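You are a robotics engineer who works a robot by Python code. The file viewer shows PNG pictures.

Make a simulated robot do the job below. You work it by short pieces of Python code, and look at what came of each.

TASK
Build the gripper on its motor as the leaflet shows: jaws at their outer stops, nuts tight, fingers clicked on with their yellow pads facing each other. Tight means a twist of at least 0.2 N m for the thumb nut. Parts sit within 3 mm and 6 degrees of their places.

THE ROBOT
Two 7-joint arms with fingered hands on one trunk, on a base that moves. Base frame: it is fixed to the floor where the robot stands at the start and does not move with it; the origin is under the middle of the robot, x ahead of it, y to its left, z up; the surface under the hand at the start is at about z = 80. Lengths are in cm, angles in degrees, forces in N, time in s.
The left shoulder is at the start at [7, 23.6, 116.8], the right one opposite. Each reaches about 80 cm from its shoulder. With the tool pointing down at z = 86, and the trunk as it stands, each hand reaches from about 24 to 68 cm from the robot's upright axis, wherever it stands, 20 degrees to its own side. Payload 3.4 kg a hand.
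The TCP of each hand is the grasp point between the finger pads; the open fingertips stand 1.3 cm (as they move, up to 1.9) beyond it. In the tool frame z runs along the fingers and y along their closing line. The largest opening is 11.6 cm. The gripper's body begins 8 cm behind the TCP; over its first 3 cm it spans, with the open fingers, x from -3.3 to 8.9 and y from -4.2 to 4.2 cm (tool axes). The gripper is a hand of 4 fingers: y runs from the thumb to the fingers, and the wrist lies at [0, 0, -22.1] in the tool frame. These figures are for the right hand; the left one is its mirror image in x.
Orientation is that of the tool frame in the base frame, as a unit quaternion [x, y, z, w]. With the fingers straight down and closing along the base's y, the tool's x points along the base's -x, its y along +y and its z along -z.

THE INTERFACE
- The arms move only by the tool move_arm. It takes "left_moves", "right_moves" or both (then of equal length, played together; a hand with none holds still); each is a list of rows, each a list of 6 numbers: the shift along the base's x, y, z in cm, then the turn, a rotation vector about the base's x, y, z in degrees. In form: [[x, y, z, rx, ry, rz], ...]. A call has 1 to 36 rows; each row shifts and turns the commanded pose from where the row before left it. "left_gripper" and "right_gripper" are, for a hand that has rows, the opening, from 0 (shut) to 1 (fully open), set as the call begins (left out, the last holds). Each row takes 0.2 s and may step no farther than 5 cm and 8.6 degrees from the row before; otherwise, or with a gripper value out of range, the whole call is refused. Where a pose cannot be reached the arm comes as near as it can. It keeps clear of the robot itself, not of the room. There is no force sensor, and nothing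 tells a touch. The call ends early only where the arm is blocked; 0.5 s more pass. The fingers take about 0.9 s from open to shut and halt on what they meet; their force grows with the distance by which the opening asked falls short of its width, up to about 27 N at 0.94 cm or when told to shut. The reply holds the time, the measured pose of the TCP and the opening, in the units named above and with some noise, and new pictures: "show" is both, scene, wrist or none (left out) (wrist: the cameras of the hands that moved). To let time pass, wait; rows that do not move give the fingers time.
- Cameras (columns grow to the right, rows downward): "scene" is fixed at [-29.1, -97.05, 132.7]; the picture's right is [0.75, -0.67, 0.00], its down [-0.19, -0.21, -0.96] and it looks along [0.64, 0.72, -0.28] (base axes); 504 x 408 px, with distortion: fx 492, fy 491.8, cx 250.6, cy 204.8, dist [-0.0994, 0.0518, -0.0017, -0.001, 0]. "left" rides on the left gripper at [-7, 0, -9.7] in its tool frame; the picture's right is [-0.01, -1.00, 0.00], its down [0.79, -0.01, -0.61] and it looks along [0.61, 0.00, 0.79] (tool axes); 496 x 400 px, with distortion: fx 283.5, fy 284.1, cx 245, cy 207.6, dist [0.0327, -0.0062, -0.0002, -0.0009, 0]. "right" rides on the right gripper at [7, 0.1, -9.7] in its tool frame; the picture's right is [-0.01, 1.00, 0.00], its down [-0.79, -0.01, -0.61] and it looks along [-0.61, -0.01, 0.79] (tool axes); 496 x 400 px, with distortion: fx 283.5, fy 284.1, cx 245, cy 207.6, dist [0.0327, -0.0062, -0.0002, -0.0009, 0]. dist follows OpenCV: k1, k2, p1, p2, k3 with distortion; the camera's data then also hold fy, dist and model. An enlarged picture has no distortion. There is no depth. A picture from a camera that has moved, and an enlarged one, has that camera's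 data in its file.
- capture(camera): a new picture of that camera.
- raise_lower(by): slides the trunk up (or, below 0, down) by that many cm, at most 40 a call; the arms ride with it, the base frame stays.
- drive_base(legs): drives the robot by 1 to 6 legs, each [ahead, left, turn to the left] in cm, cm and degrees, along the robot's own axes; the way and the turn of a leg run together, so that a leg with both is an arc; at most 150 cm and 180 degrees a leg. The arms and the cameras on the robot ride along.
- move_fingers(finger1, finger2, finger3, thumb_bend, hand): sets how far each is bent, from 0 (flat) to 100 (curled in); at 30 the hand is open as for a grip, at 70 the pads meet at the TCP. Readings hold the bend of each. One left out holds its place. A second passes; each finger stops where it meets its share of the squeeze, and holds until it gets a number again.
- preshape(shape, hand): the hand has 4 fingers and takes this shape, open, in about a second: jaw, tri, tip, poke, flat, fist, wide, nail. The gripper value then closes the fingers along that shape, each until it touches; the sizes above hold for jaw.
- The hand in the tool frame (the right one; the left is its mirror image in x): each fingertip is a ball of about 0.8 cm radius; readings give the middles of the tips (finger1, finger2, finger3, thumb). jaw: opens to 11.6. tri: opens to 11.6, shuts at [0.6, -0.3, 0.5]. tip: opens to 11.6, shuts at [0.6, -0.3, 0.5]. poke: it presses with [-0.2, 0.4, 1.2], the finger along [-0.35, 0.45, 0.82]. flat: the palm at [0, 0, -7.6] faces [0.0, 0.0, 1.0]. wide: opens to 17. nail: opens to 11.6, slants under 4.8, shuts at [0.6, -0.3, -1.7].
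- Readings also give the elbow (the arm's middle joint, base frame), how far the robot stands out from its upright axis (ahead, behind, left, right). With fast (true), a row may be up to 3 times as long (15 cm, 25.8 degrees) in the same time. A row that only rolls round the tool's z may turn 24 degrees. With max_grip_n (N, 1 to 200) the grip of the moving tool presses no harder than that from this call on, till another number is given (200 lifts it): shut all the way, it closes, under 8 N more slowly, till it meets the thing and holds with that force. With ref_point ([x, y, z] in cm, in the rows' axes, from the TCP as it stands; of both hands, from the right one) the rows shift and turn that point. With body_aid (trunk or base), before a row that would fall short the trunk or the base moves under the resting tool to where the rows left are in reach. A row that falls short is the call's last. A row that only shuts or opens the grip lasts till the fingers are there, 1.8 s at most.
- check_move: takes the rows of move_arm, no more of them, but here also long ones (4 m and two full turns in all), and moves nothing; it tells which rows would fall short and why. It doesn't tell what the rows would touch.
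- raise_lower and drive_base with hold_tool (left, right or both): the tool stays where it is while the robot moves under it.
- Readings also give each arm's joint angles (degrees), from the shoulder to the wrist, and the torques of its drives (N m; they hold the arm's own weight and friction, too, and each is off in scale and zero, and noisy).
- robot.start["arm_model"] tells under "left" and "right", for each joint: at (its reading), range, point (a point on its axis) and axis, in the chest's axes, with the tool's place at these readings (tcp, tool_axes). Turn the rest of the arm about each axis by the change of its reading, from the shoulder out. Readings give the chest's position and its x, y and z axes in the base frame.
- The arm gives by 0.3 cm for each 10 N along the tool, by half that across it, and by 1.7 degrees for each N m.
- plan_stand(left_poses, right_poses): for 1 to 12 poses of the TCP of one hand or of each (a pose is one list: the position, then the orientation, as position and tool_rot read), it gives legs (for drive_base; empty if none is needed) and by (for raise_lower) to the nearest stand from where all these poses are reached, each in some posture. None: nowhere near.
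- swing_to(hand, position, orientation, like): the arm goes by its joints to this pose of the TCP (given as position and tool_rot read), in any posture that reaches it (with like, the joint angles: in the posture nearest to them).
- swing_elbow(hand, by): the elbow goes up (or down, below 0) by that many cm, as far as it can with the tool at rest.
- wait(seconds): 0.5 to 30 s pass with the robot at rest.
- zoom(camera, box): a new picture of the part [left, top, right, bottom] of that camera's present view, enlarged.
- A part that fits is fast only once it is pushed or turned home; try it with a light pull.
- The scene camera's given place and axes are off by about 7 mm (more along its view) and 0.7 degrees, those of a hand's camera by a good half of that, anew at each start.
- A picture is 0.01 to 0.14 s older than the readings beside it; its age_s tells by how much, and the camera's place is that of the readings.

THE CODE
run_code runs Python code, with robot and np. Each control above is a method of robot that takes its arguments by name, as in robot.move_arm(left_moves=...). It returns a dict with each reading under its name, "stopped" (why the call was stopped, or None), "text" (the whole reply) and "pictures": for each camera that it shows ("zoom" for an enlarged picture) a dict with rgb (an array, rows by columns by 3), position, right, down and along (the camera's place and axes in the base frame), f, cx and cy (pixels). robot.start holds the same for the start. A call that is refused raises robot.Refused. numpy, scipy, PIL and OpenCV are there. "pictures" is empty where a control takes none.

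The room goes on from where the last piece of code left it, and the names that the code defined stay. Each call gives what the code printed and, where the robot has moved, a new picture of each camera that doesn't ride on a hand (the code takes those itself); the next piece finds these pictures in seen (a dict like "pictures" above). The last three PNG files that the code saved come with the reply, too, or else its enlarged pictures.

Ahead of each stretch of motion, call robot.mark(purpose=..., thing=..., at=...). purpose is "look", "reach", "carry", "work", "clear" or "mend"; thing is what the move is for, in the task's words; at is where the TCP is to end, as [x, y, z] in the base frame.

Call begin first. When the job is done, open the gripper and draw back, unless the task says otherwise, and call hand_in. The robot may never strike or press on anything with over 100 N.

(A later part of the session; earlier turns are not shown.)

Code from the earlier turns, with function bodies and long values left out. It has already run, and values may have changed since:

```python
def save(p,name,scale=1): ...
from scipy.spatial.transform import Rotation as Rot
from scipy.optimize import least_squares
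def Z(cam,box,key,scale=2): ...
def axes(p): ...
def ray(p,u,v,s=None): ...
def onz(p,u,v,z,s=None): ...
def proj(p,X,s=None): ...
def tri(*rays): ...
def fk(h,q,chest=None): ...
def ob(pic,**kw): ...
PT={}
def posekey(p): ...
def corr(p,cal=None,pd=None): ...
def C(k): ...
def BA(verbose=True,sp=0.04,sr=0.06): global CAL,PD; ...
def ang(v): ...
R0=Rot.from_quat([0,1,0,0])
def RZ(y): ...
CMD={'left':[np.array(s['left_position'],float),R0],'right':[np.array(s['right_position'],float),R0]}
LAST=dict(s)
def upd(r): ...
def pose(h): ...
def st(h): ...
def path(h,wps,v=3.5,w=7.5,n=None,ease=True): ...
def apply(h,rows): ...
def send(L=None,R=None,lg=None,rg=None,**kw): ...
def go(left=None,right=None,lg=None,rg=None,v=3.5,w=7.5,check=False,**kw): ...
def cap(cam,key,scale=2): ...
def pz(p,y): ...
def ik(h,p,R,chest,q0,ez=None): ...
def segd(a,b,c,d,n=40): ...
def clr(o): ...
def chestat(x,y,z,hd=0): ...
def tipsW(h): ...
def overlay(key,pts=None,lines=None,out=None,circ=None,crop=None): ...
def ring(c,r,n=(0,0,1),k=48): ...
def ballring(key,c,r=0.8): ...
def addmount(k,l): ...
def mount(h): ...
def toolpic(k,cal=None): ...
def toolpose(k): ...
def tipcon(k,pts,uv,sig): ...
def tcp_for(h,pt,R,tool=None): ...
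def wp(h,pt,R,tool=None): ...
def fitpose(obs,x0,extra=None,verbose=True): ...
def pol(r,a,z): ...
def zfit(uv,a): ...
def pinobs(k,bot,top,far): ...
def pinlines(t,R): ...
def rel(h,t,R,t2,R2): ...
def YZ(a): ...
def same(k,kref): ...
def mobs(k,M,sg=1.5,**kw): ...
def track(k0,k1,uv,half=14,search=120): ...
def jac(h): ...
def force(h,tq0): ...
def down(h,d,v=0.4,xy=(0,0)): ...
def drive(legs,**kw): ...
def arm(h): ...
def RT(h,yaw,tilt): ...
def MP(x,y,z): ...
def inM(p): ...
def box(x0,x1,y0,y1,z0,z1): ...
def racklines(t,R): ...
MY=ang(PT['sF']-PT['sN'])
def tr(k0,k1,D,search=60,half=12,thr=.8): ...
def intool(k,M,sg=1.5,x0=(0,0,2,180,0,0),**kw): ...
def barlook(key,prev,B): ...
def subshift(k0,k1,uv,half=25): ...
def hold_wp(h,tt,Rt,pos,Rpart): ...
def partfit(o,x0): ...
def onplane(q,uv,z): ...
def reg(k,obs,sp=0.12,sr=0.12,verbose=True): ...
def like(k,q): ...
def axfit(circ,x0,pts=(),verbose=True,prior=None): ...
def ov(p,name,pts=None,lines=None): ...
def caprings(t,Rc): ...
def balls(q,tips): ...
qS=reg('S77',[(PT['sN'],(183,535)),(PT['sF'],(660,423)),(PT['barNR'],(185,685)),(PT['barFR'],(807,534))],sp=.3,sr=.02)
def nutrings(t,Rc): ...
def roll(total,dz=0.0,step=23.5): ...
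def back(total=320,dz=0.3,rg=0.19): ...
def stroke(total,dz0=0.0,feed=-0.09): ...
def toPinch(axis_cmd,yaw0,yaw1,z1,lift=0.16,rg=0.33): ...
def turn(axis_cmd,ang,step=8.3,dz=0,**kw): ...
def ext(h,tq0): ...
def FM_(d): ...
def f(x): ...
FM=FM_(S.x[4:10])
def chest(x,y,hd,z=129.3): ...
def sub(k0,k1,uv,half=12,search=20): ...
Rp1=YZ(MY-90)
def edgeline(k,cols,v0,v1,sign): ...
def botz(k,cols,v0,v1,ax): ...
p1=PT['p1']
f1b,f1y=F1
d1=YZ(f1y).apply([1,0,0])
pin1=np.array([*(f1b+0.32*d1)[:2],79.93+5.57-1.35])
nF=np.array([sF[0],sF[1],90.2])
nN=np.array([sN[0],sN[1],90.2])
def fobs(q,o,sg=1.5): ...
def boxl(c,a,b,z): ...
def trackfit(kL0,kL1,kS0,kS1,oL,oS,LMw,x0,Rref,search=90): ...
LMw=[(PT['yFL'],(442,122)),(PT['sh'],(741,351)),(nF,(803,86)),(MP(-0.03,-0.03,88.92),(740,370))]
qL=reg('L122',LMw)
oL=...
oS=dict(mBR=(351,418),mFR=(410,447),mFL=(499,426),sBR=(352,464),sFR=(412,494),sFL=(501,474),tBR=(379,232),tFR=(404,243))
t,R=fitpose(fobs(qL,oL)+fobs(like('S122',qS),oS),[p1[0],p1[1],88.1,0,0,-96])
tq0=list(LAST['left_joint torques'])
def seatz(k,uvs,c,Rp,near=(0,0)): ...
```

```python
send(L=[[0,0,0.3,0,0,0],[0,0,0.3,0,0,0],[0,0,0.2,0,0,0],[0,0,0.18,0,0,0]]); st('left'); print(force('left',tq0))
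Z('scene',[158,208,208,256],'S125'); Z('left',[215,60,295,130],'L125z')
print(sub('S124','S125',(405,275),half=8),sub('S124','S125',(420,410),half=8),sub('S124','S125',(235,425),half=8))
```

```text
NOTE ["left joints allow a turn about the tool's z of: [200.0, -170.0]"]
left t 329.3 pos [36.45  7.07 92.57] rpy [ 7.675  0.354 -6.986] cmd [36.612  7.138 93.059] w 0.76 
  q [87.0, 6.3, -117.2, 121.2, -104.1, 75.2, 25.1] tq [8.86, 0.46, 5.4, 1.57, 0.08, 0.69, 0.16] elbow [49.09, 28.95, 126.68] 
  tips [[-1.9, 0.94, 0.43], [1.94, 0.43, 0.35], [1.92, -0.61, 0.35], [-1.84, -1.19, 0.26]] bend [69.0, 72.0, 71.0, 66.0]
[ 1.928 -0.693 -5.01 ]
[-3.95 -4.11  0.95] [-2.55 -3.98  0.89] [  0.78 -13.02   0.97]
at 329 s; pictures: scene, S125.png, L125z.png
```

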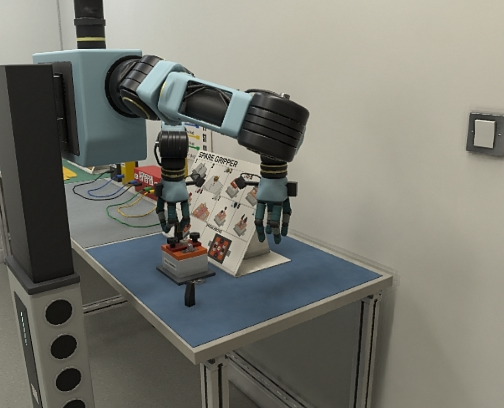

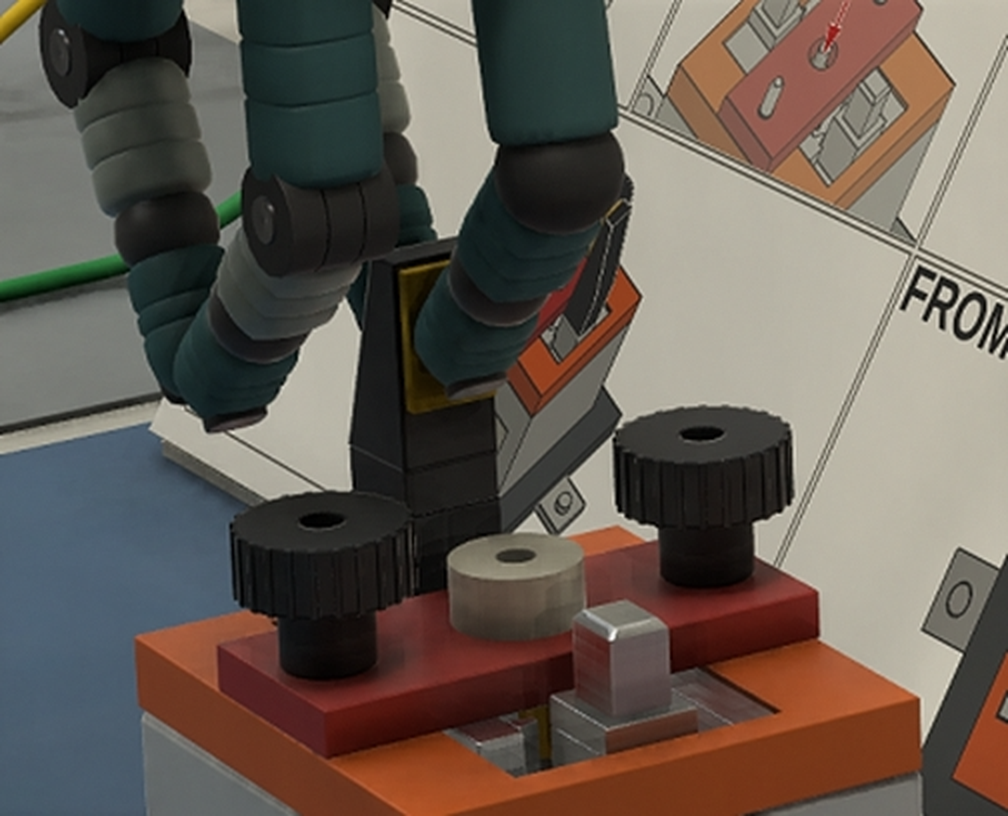

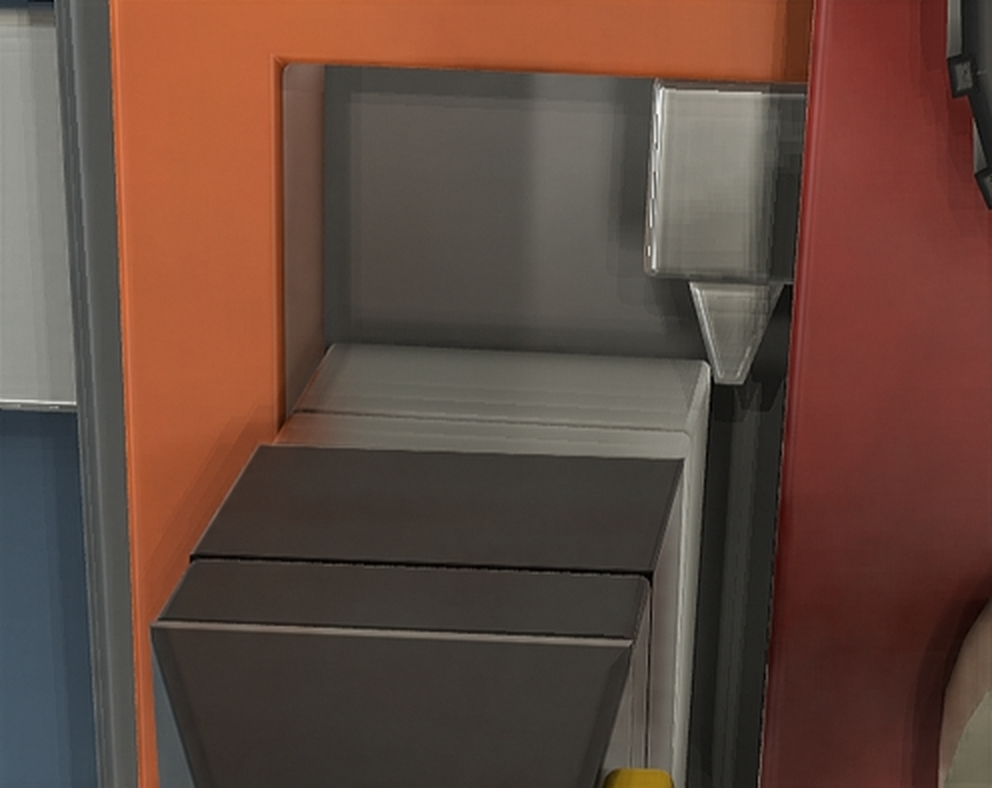

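```python
pre=np.array([[0,0,-0.15,0,0,0],[0,0,-0.05,0,0,0],[0,0,0.1,0,0,0],[0,0,0.6,0,0,0],[0,0,1.2,0,0,0]],float)
save_=[CMD['left'][0].copy(),CMD['left'][1]]; apply('left',pre); c=CMD['left'][0]
R1=RZ(f1y); h1=wp('left',pin1+[0,0,3.5],R1)
wl=[(c+[-0.3,-0.3,1.4],CMD['left'][1]),(np.array([31,-2,95.5]),RZ(0)),(h1[0]+[0.4,0.9,3.2],R1),h1]
Lr=path('left',wl,3.0,7.5); CMD['left']=save_; Lr=np.vstack([pre,Lr])
tt_=robot.check_move(left_moves=Lr.tolist())['text']; print(len(Lr),tt_); print(np.cumsum(Lr[:,:3],0)+CMD['left'][0])
print(robot.check_move(left_moves=np.vstack([Lr,[0,0,-3.5,0,0,0]]).tolist())['text'])
```

```text
16 left hand would fall short: row 13, 14, 15, 16 (row 13: the arm would meet the robot's body; short by 2.7 cm and 2.0 degrees; no clear posture reaches the last pose from here; it does with the base -7.1 cm ahead and -7.1 to the left; it does with the tool turned by [-15.0, -2.0, 0.0] degrees about the base axes; with body_aid the robot looks for a place from which the rows are in reach)
left fingertips at the last pose, as now bent (base frame): [[28.5, -10.6, 87.7], [24.8, -11.7, 87.7], [24.9, -12.7, 87.7], [28.7, -12.8, 87.8]]
[[ 36.612   7.138  92.909]
 [ 36.612   7.138  92.859]
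 [ 36.612   7.138  92.959]
 [ 36.612   7.138  93.559]
 [ 36.612   7.138  94.759]
 [ 36.407   6.94   95.998]
 [ 35.628   5.934  96.132]
 [ 34.212   3.723  96.008]
 [ 32.603   0.98   95.804]
 [ 31.166  -1.673  95.54 ]
 [ 29.985  -4.165  95.09 ]
 [ 28.832  -6.861  94.253]
 [ 27.85   -9.261  93.085]
 [ 27.191 -10.852  91.646]
 [ 26.877 -11.562  89.626]
 [ 26.789 -11.756  88.44 ]]
left hand would fall short: row 13, 14, 15, 16, 17 (row 13: the arm would meet the robot's body; short by 2.7 cm and 2.0 degrees; no clear posture reaches the last pose from here; it does with the base -7.1 cm ahead and -7.1 to the left; it does with the tool turned by [-15.0, -2.0, 0.0] degrees about the base axes; with body_aid the robot looks for a place from which the rows are in reach)
left fingertips at the last pose, as now bent (base frame): [[28.5, -10.6, 84.2], [24.8, -11.7, 84.2], [24.9, -12.7, 84.2], [28.7, -12.8, 84.3]]
at 329 s; pictures: scene
```

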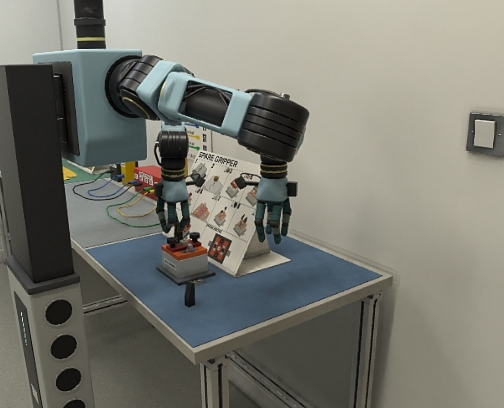

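```python
for tilt in (12,18,24,30):
    save_=[CMD['left'][0].copy(),CMD['left'][1]]; apply('left',pre); c=CMD['left'][0]
    R1=RT('left',f1y,tilt); h1=wp('left',pin1+[0,0,3.5],R1)
    wl=[(c+[-0.3,-0.3,1.4],CMD['left'][1]),(np.array([31.5,-2,95.5]),RT('left',0,tilt*.6)),(h1[0]+[0.4,0.9,3.2],R1),h1]
    Lr=path('left',wl,3.0,7.5); CMD['left']=save_; Lr=np.vstack([pre,Lr])
    print(tilt,robot.check_move(left_moves=np.vstack([Lr,[0,0,-3.5,0,0,0]]).tolist())['text'].split('\n')[0])
```

```text
12 left hand would fall short: row 15, 16 (row 15: the arm would meet the robot's body; short by 1.4 cm and 0.0 degrees; the last pose is in reach with the trunk moved by -10.0 cm; with body_aid the robot looks for a place from which the rows are in reach)
18 left hand would fall short: row 16 (row 16: the arm would meet the robot's body; short by 1.1 cm and 0.0 degrees; the last pose is in reach with the trunk moved by -5.0 cm; with body_aid the robot looks for a place from which the rows are in reach)
24 every row is in reach
30 every row is in reach
at 329 s; pictures: scene
```

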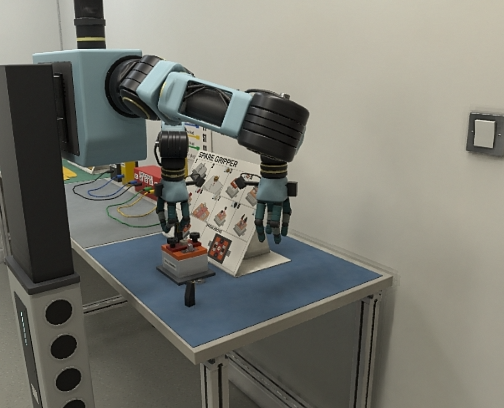

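```python
save_=[CMD['left'][0].copy(),CMD['left'][1]]; apply('left',pre); c=CMD['left'][0]
wl=[(c+[0.1,0.4,1.5],CMD['left'][1]),(np.array([39,14,98.]),RZ(-6)),(np.array([43,23,98.]),RZ(-6))]
Lr=path('left',wl,3.2,7.5); CMD['left']=save_; Lr=np.vstack([pre,Lr])
pin1=np.array([*(f1b+0.48*d1)[:2],79.93+5.57-1.15]); R1=RZ(f1y-90); h1=wp('right',pin1+[0,0,3.3],R1)
wr=[(np.array([35,-17,93.5]),RZ(-76)),(h1[0]+[0.8,-0.4,2.4],R1),h1]
Rr=path('right',wr,3.0,7.5); n=len(Lr); print(n,len(Rr))
Rr=np.vstack([np.zeros((max(0,n-len(Rr)),6)),Rr]); Lr=np.vstack([Lr,np.zeros((len(Rr)-len(Lr),6))])
tt_=robot.check_move(left_moves=np.vstack([Lr,np.zeros(6)]).tolist(),right_moves=np.vstack([Rr,[0,0,-3.3,0,0,0]]).tolist())['text']; print(tt_)
if 'every row' in tt_:
    robot.mark(purpose='clear',thing='finger',at=[43,23,98])
    send(L=Lr[:5],lg=0.24)
    Z('scene',[158,208,208,256],'S126')
    robot.mark(purpose='reach',thing='second finger',at=list(h1[0]-[0,0,3.3]))
    send(L=Lr[5:],R=path('right',wr,3.0,7.5,n=len(Lr)-5),rg=0.28); st('right')
    Z('right',[160,50,340,240],'R127'); addmount('R127',LAST); Z('scene',[165,262,215,312],'S127')
```

```text
13 9
right hand would fall short: row 8, 9, 10, 11 (row 8: joint 4 at its end (1 is at the shoulder); short by 1.1 cm and 1.0 degrees; another posture of the arm reaches the last pose; with body_aid the robot looks for a place from which the rows are in reach)
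left fingertips at the last pose, as now bent (base frame): [[44.9, 23.7, 97.3], [41.1, 23.5, 97.3], [41.0, 22.5, 97.3], [44.7, 21.5, 97.4]]
right fingertips at the last pose, as now bent (base frame): [[31.3, -11.1, 84.5], [31.6, -14.9, 84.4], [26.6, -15.5, 84.5], [26.1, -11.8, 84.5]]
at 329 s; pictures: scene
```

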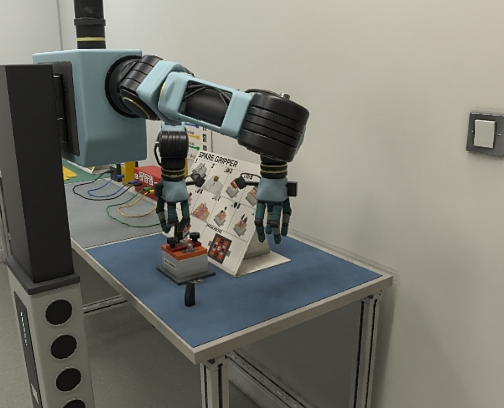

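```python
h1=wp('right',pin1+[0,0,3.1],R1)
wr=[(np.array([39,-19,91.]),RZ(-72)),(np.array([32.5,-15.2,88.3]),RZ(-81)),h1]
Rr=path('right',wr,3.0,7.5,n=len(Lr)-5); print(len(Rr),len(Lr))
Lr2=np.vstack([Lr[5:],np.zeros((len(Rr)-len(Lr)+5,6))])
tt_=robot.check_move(left_moves=np.vstack([Lr[:5],Lr2,np.zeros(6)]).tolist(),right_moves=np.vstack([np.zeros((5,6)),Rr,[0,0,-3.1,0,0,0]]).tolist())['text']; print(tt_)
ch=(np.array(LAST['chest position']),LAST['chest axes'])
for dz in (3.1,0): print(ik('right',h1[0]-[0,0,3.1-dz],R1,ch,np.array(LAST['right_joint angles']),116)[0].round(0))
if 'every row' in tt_:
    robot.mark(purpose='clear',thing='finger',at=[43,23,98])
    send(L=Lr[:5],lg=0.24)
    Z('scene',[158,208,208,256],'S126')
    robot.mark(purpose='reach',thing='second finger',at=list(h1[0]-[0,0,3.1]))
    send(L=Lr2,R=Rr,rg=0.28); st('right')
    Z('right',[160,50,340,240],'R127'); addmount('R127',LAST); Z('scene',[165,262,215,312],'S127')
```

```text
8 13
right hand would fall short: row 12, 13 (row 12: joint 4 at its end (1 is at the shoulder); short by 2.7 cm and 2.0 degrees; another posture of the arm reaches the last pose; with body_aid the robot looks for a place from which the rows are in reach)
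left fingertips at the last pose, as now bent (base frame): [[44.9, 23.7, 97.3], [41.1, 23.5, 97.3], [41.0, 22.5, 97.3], [44.7, 21.5, 97.4]]
right fingertips at the last pose, as now bent (base frame): [[31.2, -11.1, 84.5], [31.6, -14.9, 84.4], [26.6, -15.5, 84.5], [26.1, -11.8, 84.5]]
[  7.  67. -68. 144.  29. -83.  65.]
[  6.  67. -71. 141.  24. -78.  66.]
at 329 s; pictures: scene
```

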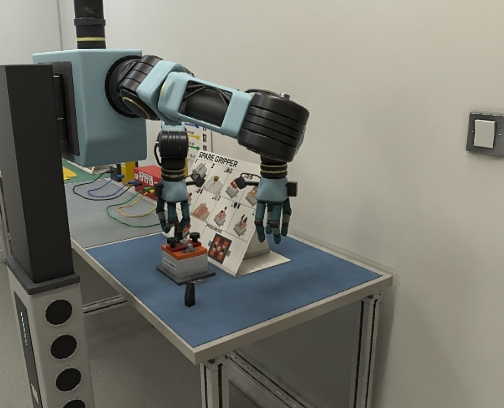

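```python
robot.mark(purpose='clear',thing='finger',at=[36.6,7.1,101.5])
send(L=pre[:4],lg=0.24)
z0=LAST['chest position'][2]; upd(robot.raise_lower(by=8)); dzc=LAST['chest position'][2]-z0; print(dzc)
for h in ('left','right'): CMD[h][0]=CMD[h][0]+[0,0,8]
st('left'); st('right')
Z('scene',[158,208,208,256],'S126'); Z('left',[150,0,400,200],'L126')
wl=[(np.array([43,23,101.5]),RZ(-6))]
h1=wp('right',pin1+[0,0,3.3],R1)
wr=[(np.array([35,-17,95.5]),RZ(-76)),(h1[0]+[0.8,-0.4,2.6],R1),h1]
tt_=go(left=wl,right=wr,check=True,v=3.0)
```

```text
NOTE ["left joints allow a turn about the tool's z of: [200.0, -150.0]"]
7.670000000000016
left t 332.3 pos [ 36.62   6.93 101.29] rpy [ 7.676  0.346 -6.872] cmd [ 36.612   7.138 101.559] w 2.85 
  q [88.0, 6.4, -116.4, 121.8, -102.8, 75.6, 25.0] tq [8.84, 0.44, 4.79, 1.08, -0.11, 0.16, 0.18] elbow [49.08, 28.91, 135.13] 
  tips [[-1.9, 2.2, 0.41], [1.96, 2.25, 0.47], [1.95, -2.17, 0.43], [-1.88, -2.23, 0.39]] bend [61.0, 61.0, 61.0, 60.0]
right t 332.3 pos [ 45.   -21.93 103.95] rpy [  0.098   0.059 -61.849] cmd [ 45. -22. 104.] w 3.57 
  q [47.7, 77.0, -68.9, 131.5, 69.7, -80.8, 22.2] tq [7.1, 5.35, 4.45, 2.44, 0.09, 0.06, -0.15] elbow [23.82, -42.99, 132.41] 
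  tips [[1.97, 2.53, 0.37], [-1.81, 2.51, 0.39], [-1.89, -2.47, 0.34], [1.71, -2.63, 0.42]] bend [58.0, 58.0, 58.0, 57.0]
10 rows: every row is in reach
left fingertips at the last pose, as now bent (base frame): [[45.0, 24.9, 100.7], [41.3, 25.3, 100.6], [40.8, 20.9, 100.8], [44.6, 20.5, 100.8]]
right fingertips at the last pose, as now bent (base frame): [[31.1, -11.2, 87.8], [31.5, -15.0, 87.7], [26.5, -15.6, 87.8], [26.0, -11.9, 87.9]]
at 332 s; pictures: scene, S126.png, L126.png
```

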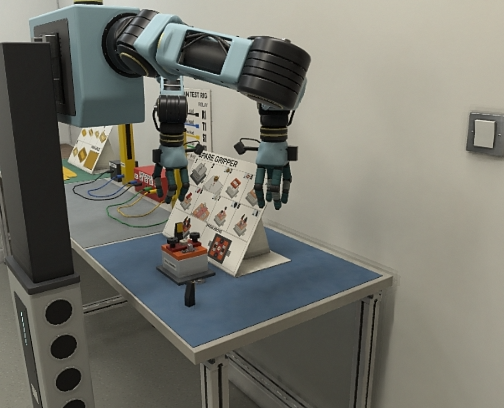

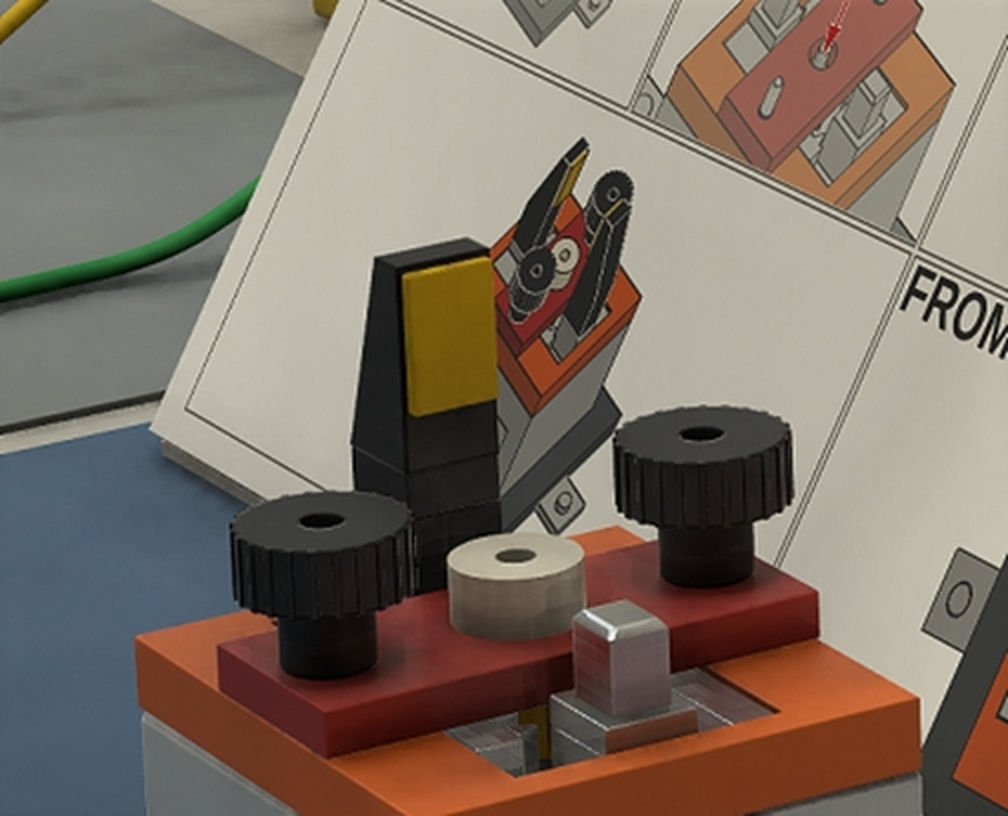

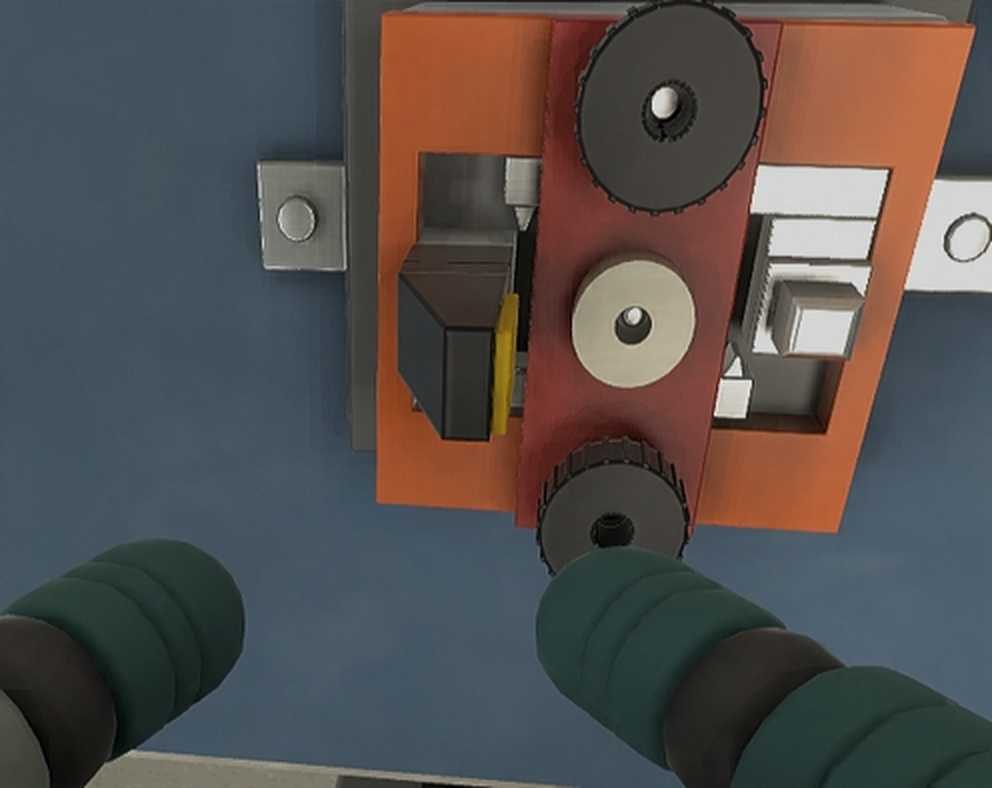

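```python
robot.mark(purpose='reach',thing='second finger',at=list(h1[0]-[0,0,3.3]))
go(left=wl,right=wr,v=3.0,rg=0.28); st('right')
Z('right',[160,50,340,240],'R127'); addmount('R127',LAST); Z('scene',[165,262,215,312],'S127')
```

```text
NOTE ["left joints allow a turn about the tool's z of: [170.0, -180.0]", "right joints allow a turn about the tool's z of: [180.0, -270.0]"]
right t 335.5 pos [ 28.85 -13.47  88.29] rpy [ -0.496  -0.131 -82.781] cmd [ 28.794 -13.476  88.171] w 3.13 
  q [19.8, 63.6, -88.9, 131.8, 22.4, -70.1, 70.3] tq [4.19, 4.9, 0.98, 5.44, 0.1, 0.11, -0.21] elbow [21.71, -40.23, 123.47] 
  tips [[1.91, 2.37, 0.54], [-1.95, 2.4, 0.51], [-1.94, -2.45, 0.53], [1.77, -2.3, 0.54]] bend [59.0, 59.0, 59.0, 59.0]
at 335 s; pictures: scene, R127.png, S127.png
```

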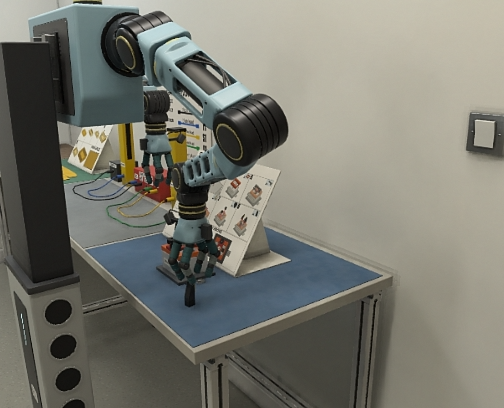

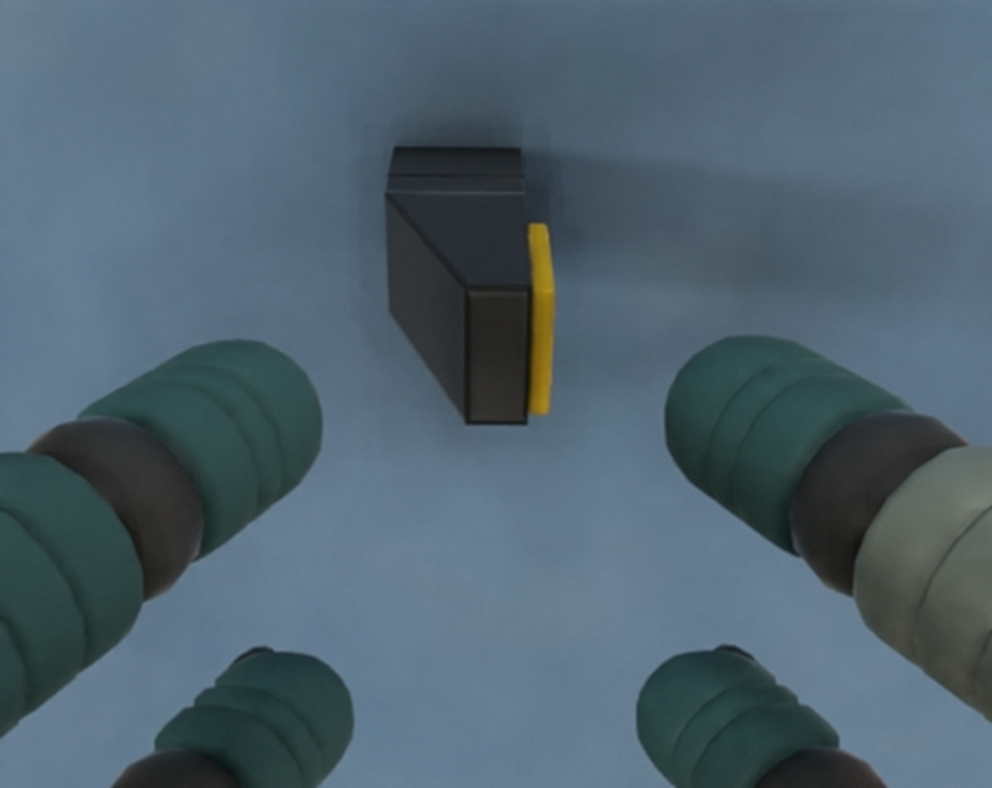

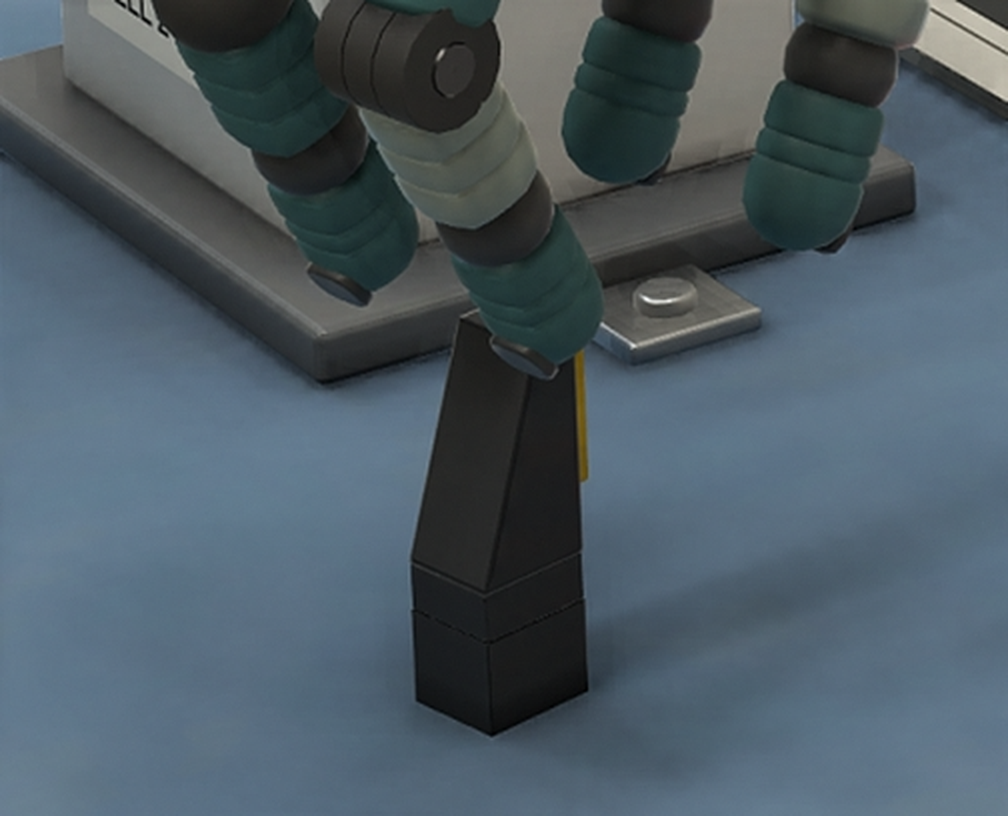

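```python
x0R=(1.9,-0.4,8,*Rot.from_matrix(np.array([[0,1,0],[1,0,0],[0,0,-1.]])).as_rotvec(degrees=True))
q=toolpic('R127'); o=dict(bBL=(394,147),bFL=(521,148),sBL=(389,175),sFL=(524,176),mBL=(386,192),mFL=(526,193),tBL=(465,287),tFL=(532,287),tBR=(465,424),tFR=(528,425),mBR=(389,312))
zt=pose('right')[0][2]-79.93
t,R=fitpose(fobs(q,o),x0R,extra=lambda x:[(x[2]-zt)/0.08]); pp=t+R.apply([0.48,0,4.42]); print(t,R.as_matrix().round(3),'pinch in tool',pp)
d=pose('right')[1].apply(pp-np.array([1.9,-0.01,0.5])); print(d)
if np.linalg.norm(d[:2])<0.5:
    send(R=[[d[0]*.7,d[1]*.7,d[2]*.22,0,0,0],[d[0]*.3,d[1]*.3,d[2]*.36,0,0,0],[0,0,d[2]*.28,0,0,0],[0,0,d[2]*.14,0,0,0]],rg=0.22); st('right')
    Z('right',[160,50,340,240],'R128'); addmount('R128',LAST)
```

```text
rms 0.46 sd [0.018 0.012 0.06  0.396 0.409 0.274]
[ 1.581 -0.47   8.295] [[-0.013  1.    -0.002]
 [ 1.     0.013 -0.009]
 [-0.009 -0.002 -1.   ]] pinch in tool [ 1.564 -0.031  3.871]
[-0.007 -0.347 -3.37 ]
NOTE ["right joints allow a turn about the tool's z of: [180.0, -270.0]"]
right t 336.7 pos [ 28.9  -13.75  84.86] rpy [ -0.496  -0.131 -82.781] cmd [ 28.787 -13.822  84.801] w 2.4 
  q [18.1, 60.5, -89.4, 124.7, 20.8, -66.0, 69.7] tq [2.91, 4.25, 1.24, 4.39, -0.06, 0.01, -0.14] elbow [21.61, -39.08, 122.44] 
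  tips [[1.89, 2.08, 0.55], [-1.9, 1.96, 0.47], [-1.92, -2.13, 0.56], [1.85, -2.11, 0.5]] bend [61.0, 61.0, 61.0, 62.0]
at 337 s; pictures: scene, R128.png
```

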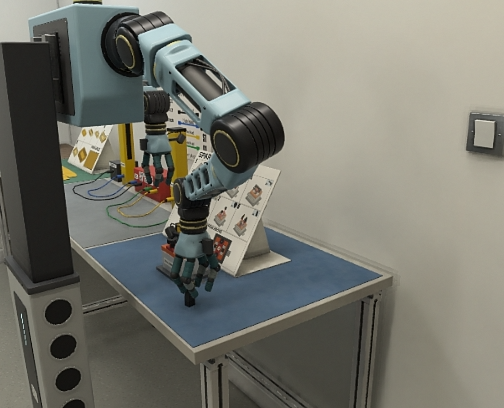

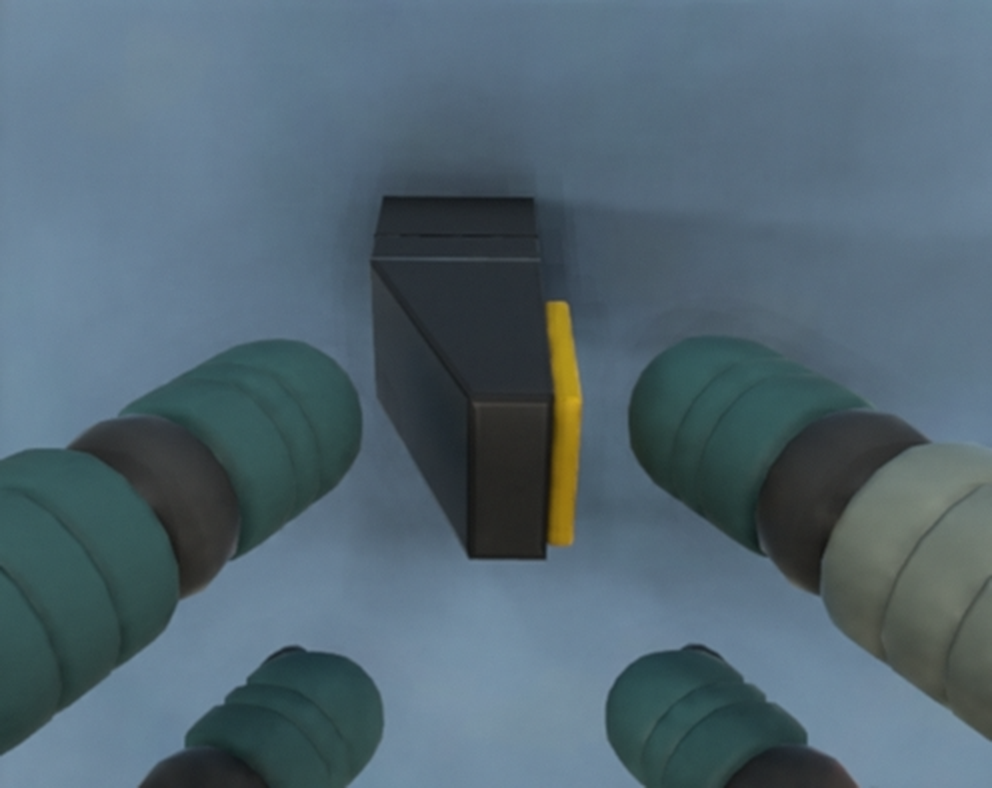

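```python
send(R=[[0]*6],rg=0,max_grip_n=200); upd(robot.wait(seconds=0.5)); st('right')
Z('right',[160,50,340,240],'R129')
if LAST['right_fingertips'][0][1]-LAST['right_fingertips'][3][1]>1.8:
    robot.mark(purpose='carry',thing='second finger',at=[39.7,0.9,92.5])
    send(R=[[0,0,0.5,0,0,0],[0,0,0.8,0,0,0],[0.1,0,1.0,0,0,0],[0.3,0.05,1.0,0,0,0]]); st('right')
    Z('right',[160,50,340,240],'R130'); Z('scene',[165,255,215,305],'S130')
```

```text
NOTE ["right joints allow a turn about the tool's z of: [180.0, -270.0]"]
right t 338.4 pos [ 28.86 -13.76  84.82] rpy [ -0.496  -0.131 -82.781] cmd [ 28.787 -13.822  84.801] w 0.68 
  q [18.0, 60.6, -89.4, 124.7, 20.7, -65.9, 69.7] tq [3.43, 4.87, 0.68, 4.56, 0.04, 0.03, -0.15] elbow [21.7, -39.47, 122.14] 
  tips [[1.9, 1.14, 0.42], [-1.95, 0.51, 0.32], [-1.88, -0.45, 0.28], [1.81, -1.14, 0.33]] bend [67.0, 72.0, 72.0, 67.0]
NOTE ["right joints allow a turn about the tool's z of: [180.0, -270.0]"]
right t 339.7 pos [ 29.14 -13.65  88.2 ] rpy [ -0.496  -0.131 -82.781] cmd [ 29.187 -13.772  88.101] w 0.68 
  q [19.3, 63.9, -87.9, 131.4, 22.9, -69.6, 69.4] tq [3.26, 4.91, 0.74, 4.76, -0.08, 0.04, -0.07] elbow [21.76, -40.12, 123.54] 
  tips [[1.9, 1.14, 0.42], [-1.95, 0.51, 0.32], [-1.88, -0.45, 0.28], [1.81, -1.14, 0.33]] bend [67.0, 72.0, 72.0, 67.0]
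at 340 s; pictures: scene, R129.png, R130.png, S130.png
```

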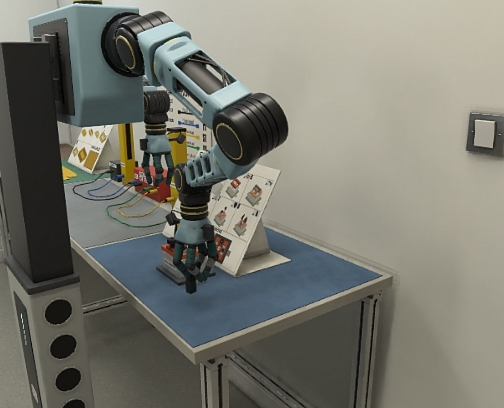

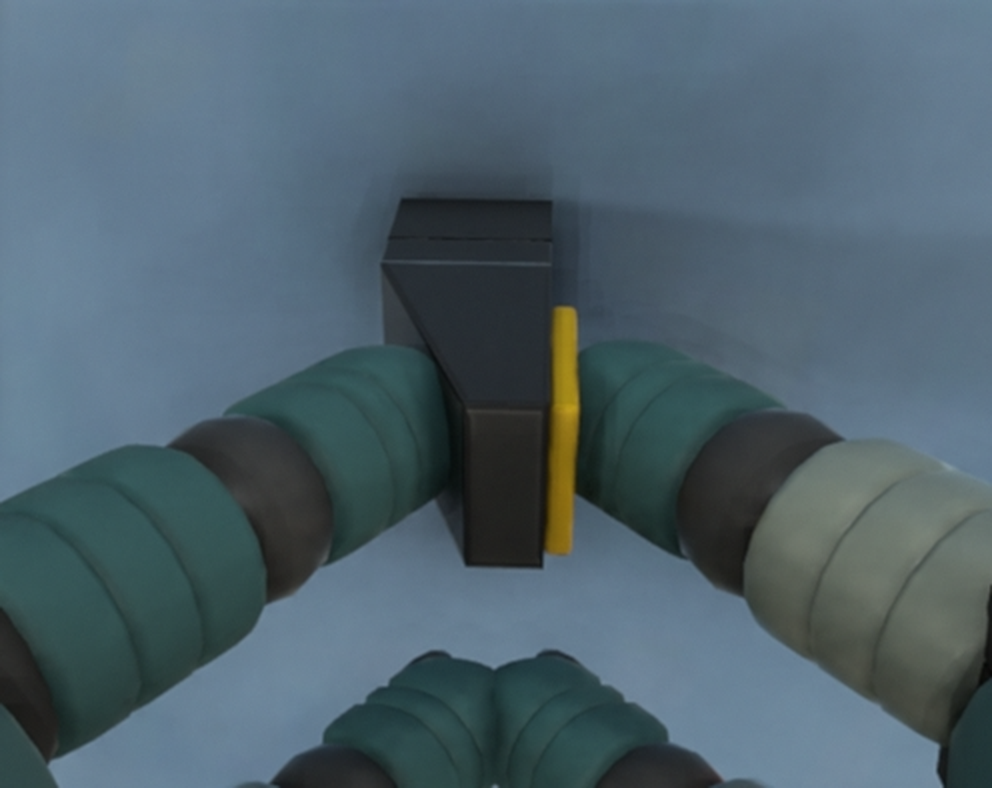

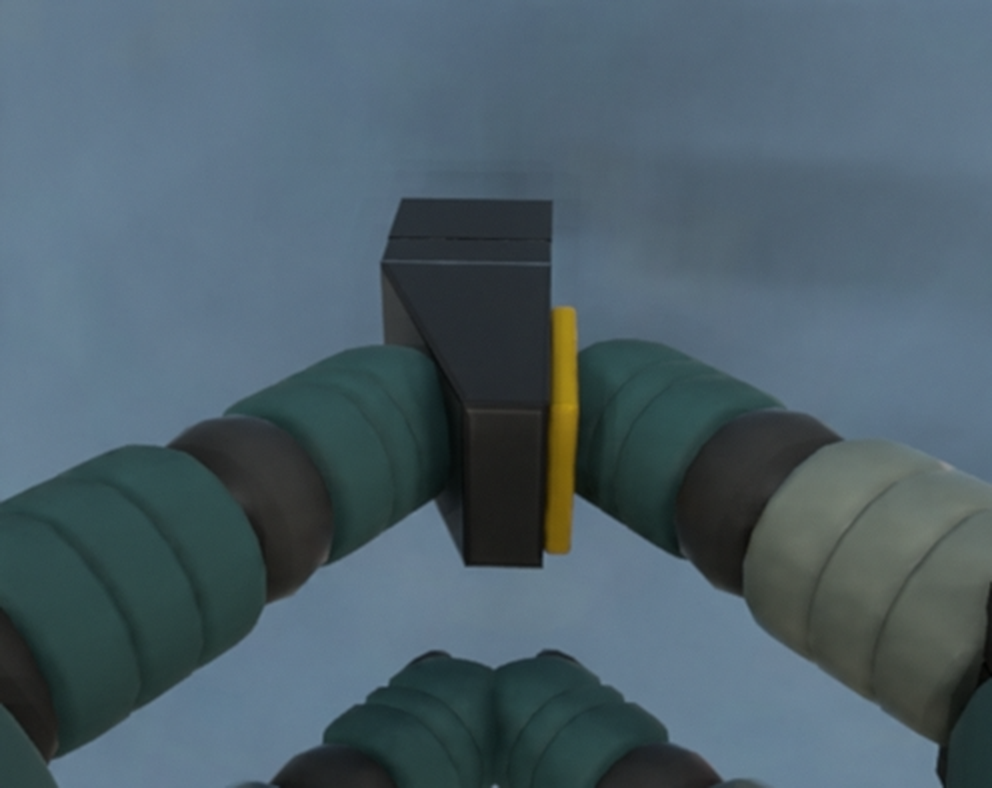

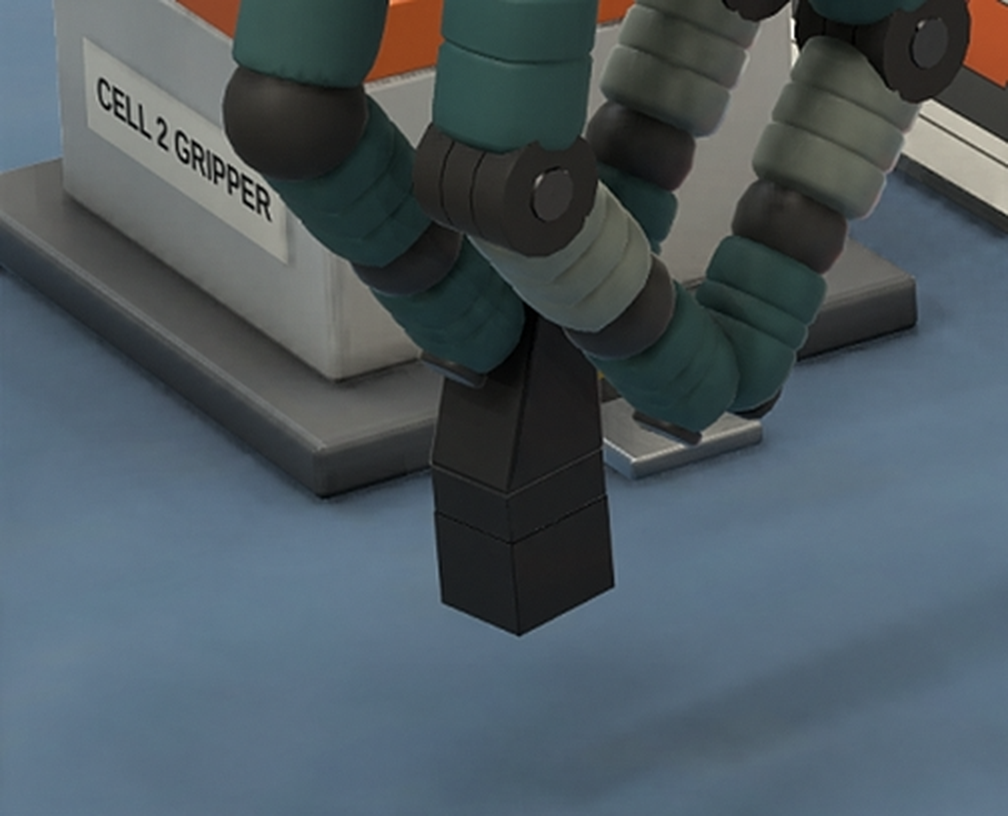

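```python
q=toolpic('R130'); o=dict(bBL=(401,198),bFL=(552,200),sBL=(389,237),sFL=(552,240),mBL=(381,262),mFL=(552,263),tBL=(463,406),tFL=(550,406),tBR=(464,566),tFR=(544,568))
tG,RG=fitpose(fobs(q,o),x0R); print(tG,RG.as_matrix().round(3))
p2=PT['p2']; Rp2=YZ(MY+90)
def hw(pos,yaw): return hold_wp('right',tG,RG,pos,YZ(yaw))
wr=[hw([30.5,-10.8,87.3],22),hw([35.3,-5.8,90.8],58),hw([37.45,-0.8,90.8],80),hw([p2[0],p2[1],89.9],84)]
print(wr[-1][0],(wr[-1][1]*R0.inv()).as_euler('xyz',degrees=True))
tt_=go(right=wr,check=True,v=2.6)
if 'every row' in tt_:
    go(right=wr,v=2.6); st('right')
    Z('right',[130,30,370,240],'R131'); addmount('R131',LAST); Z('scene',[165,210,215,258],'S131')
```

```text
rms 0.51 sd [0.017 0.011 0.054 0.371 0.403 0.27 ]
[ 1.839 -0.192  4.916] [[-0.002  1.    -0.007]
 [ 0.998  0.002 -0.056]
 [-0.056 -0.007 -0.998]]
[39.493  1.489 94.831] [-3.188 -0.393 -5.859]
13 rows: every row is in reach
right fingertips at the last pose, as now bent (base frame): [[37.7, 2.9, 94.4], [41.4, 1.8, 94.6], [41.3, 0.9, 94.6], [37.6, 0.6, 94.7]]
NOTE ["right joints allow a turn about the tool's z of: [230.0, -200.0]"]
right t 343.5 pos [39.48  1.52 95.02] rpy [-3.429 -0.29  -5.842] cmd [39.493  1.489 94.831] w 0.71 
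  q [47.5, 26.5, -93.0, 117.9, 46.0, -92.5, 4.7] tq [7.97, -0.21, 3.17, 4.83, 0.02, -0.02, -0.14] elbow [36.36, -27.35, 119.59] 
  tips [[1.9, 1.14, 0.42], [-1.95, 0.51, 0.32], [-1.88, -0.45, 0.28], [1.81, -0.97, 0.26]] bend [67.0, 72.0, 72.0, 67.0]
at 344 s; pictures: scene, R131.png, S131.png
```

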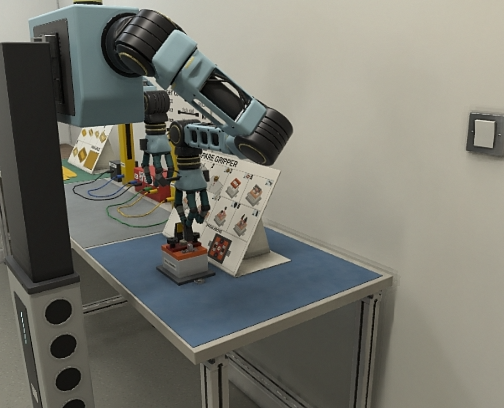

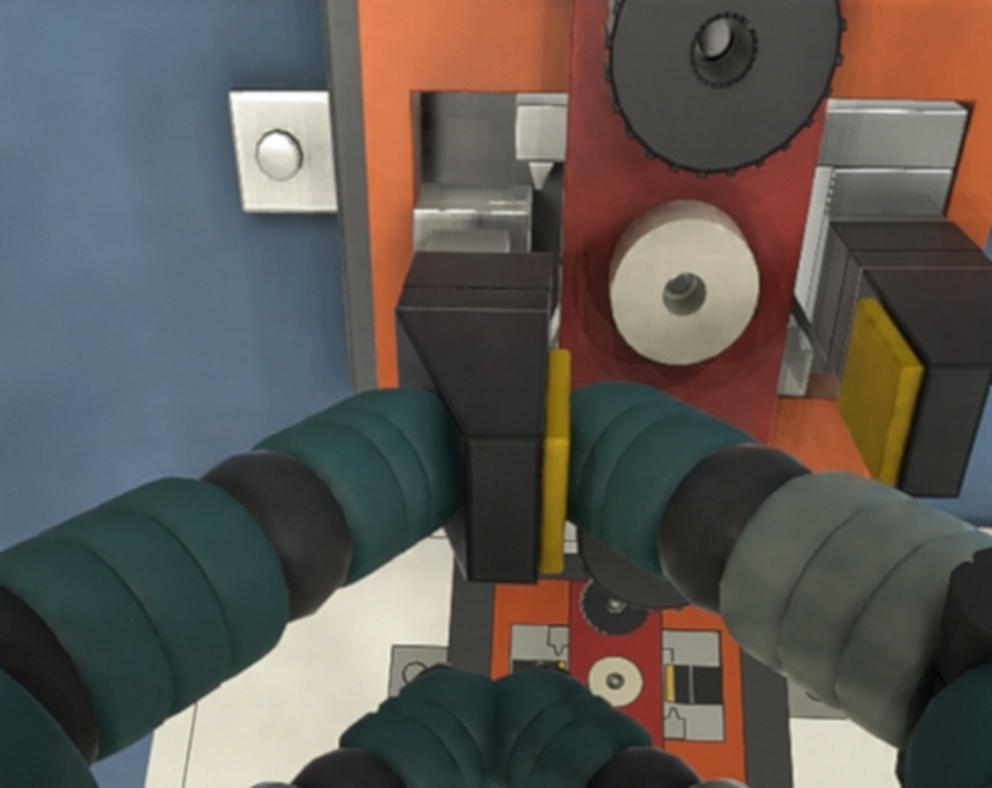

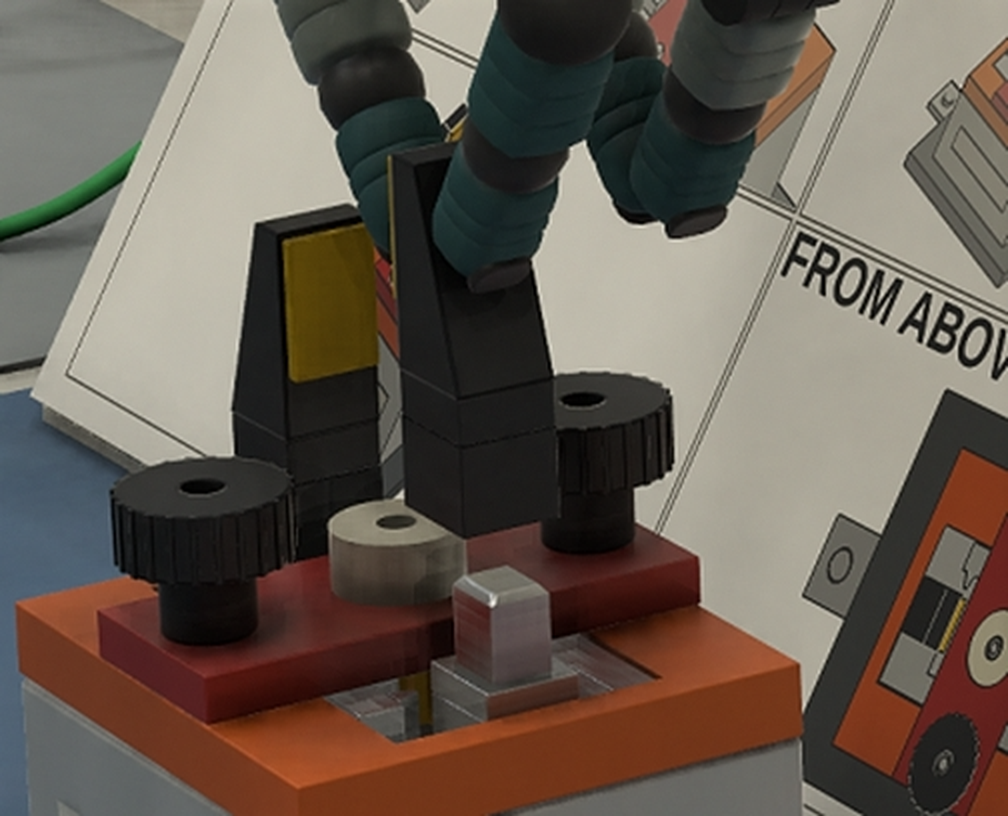

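```python
qS9=like('S131',qS); print('scene check',proj(qS9,np.array([nF,nN,PT['p2']])).round(0))
LMw=[(PT['yNR'],(411,91)),(PT['yNL'],(975,101)),(nN,(724,51)),(PT['sh'],(682,287)),(MP(-0.03,-0.03,88.92),(684,294))]
qR=reg('R131',LMw)
oR=dict(bBL=(414,251),bFL=(551,253),sBL=(403,286),sFL=(551,288),mBL=(396,308),mFL=(550,309),tBL=(466,437),tFL=(544,437),tBR=(467,582),tFR=(538,583))
oS=dict(bFL=(406,504),bBL=(464,538),bBR=(560,518),sFL=(404,416),sBL=(461,447),sBR=(556,428),mFL=(402,369),mBL=(459,400),mBR=(555,378),tFL=(394,153),tBL=(416,165))
t,R=fitpose(fobs(qR,oR)+fobs(qS9,oS),[p2[0],p2[1],89.9,0,0,84]); print(inM(t),(YZ(MY).inv()*R*YZ(-90)).as_euler('xyz',degrees=True))
Z('right',[205,50,285,120],'R132'); c2=inM(p2)
ov(like('R132',qR),'a',None,[boxl(c2,.5,.6,87.5),boxl(c2,.8,.88,87.5)])
ov(qS9,'b',[t+R.apply(v) for v in FM.values()],[boxl(c2,.5,.6,88.8),boxl(c2,.8,.88,87.5)])
```

```text
scene check [[584. 400.]
 [203. 487.]
 [501. 579.]]
reg [ 0.031 -0.09  -0.21   0.022  0.018 -0.117] res [ 3.1 -0.6  0.7  0.6  0.4  0.3 -2.  -3.4 -2.5  1.9]
rms 1.01 sd [0.009 0.011 0.009 0.152 0.162 0.325]
[-0.097 -2.842 89.934] [ 0.368 -0.05  -0.073]
at 344 s; pictures: R132.png, a.png, b.png
```

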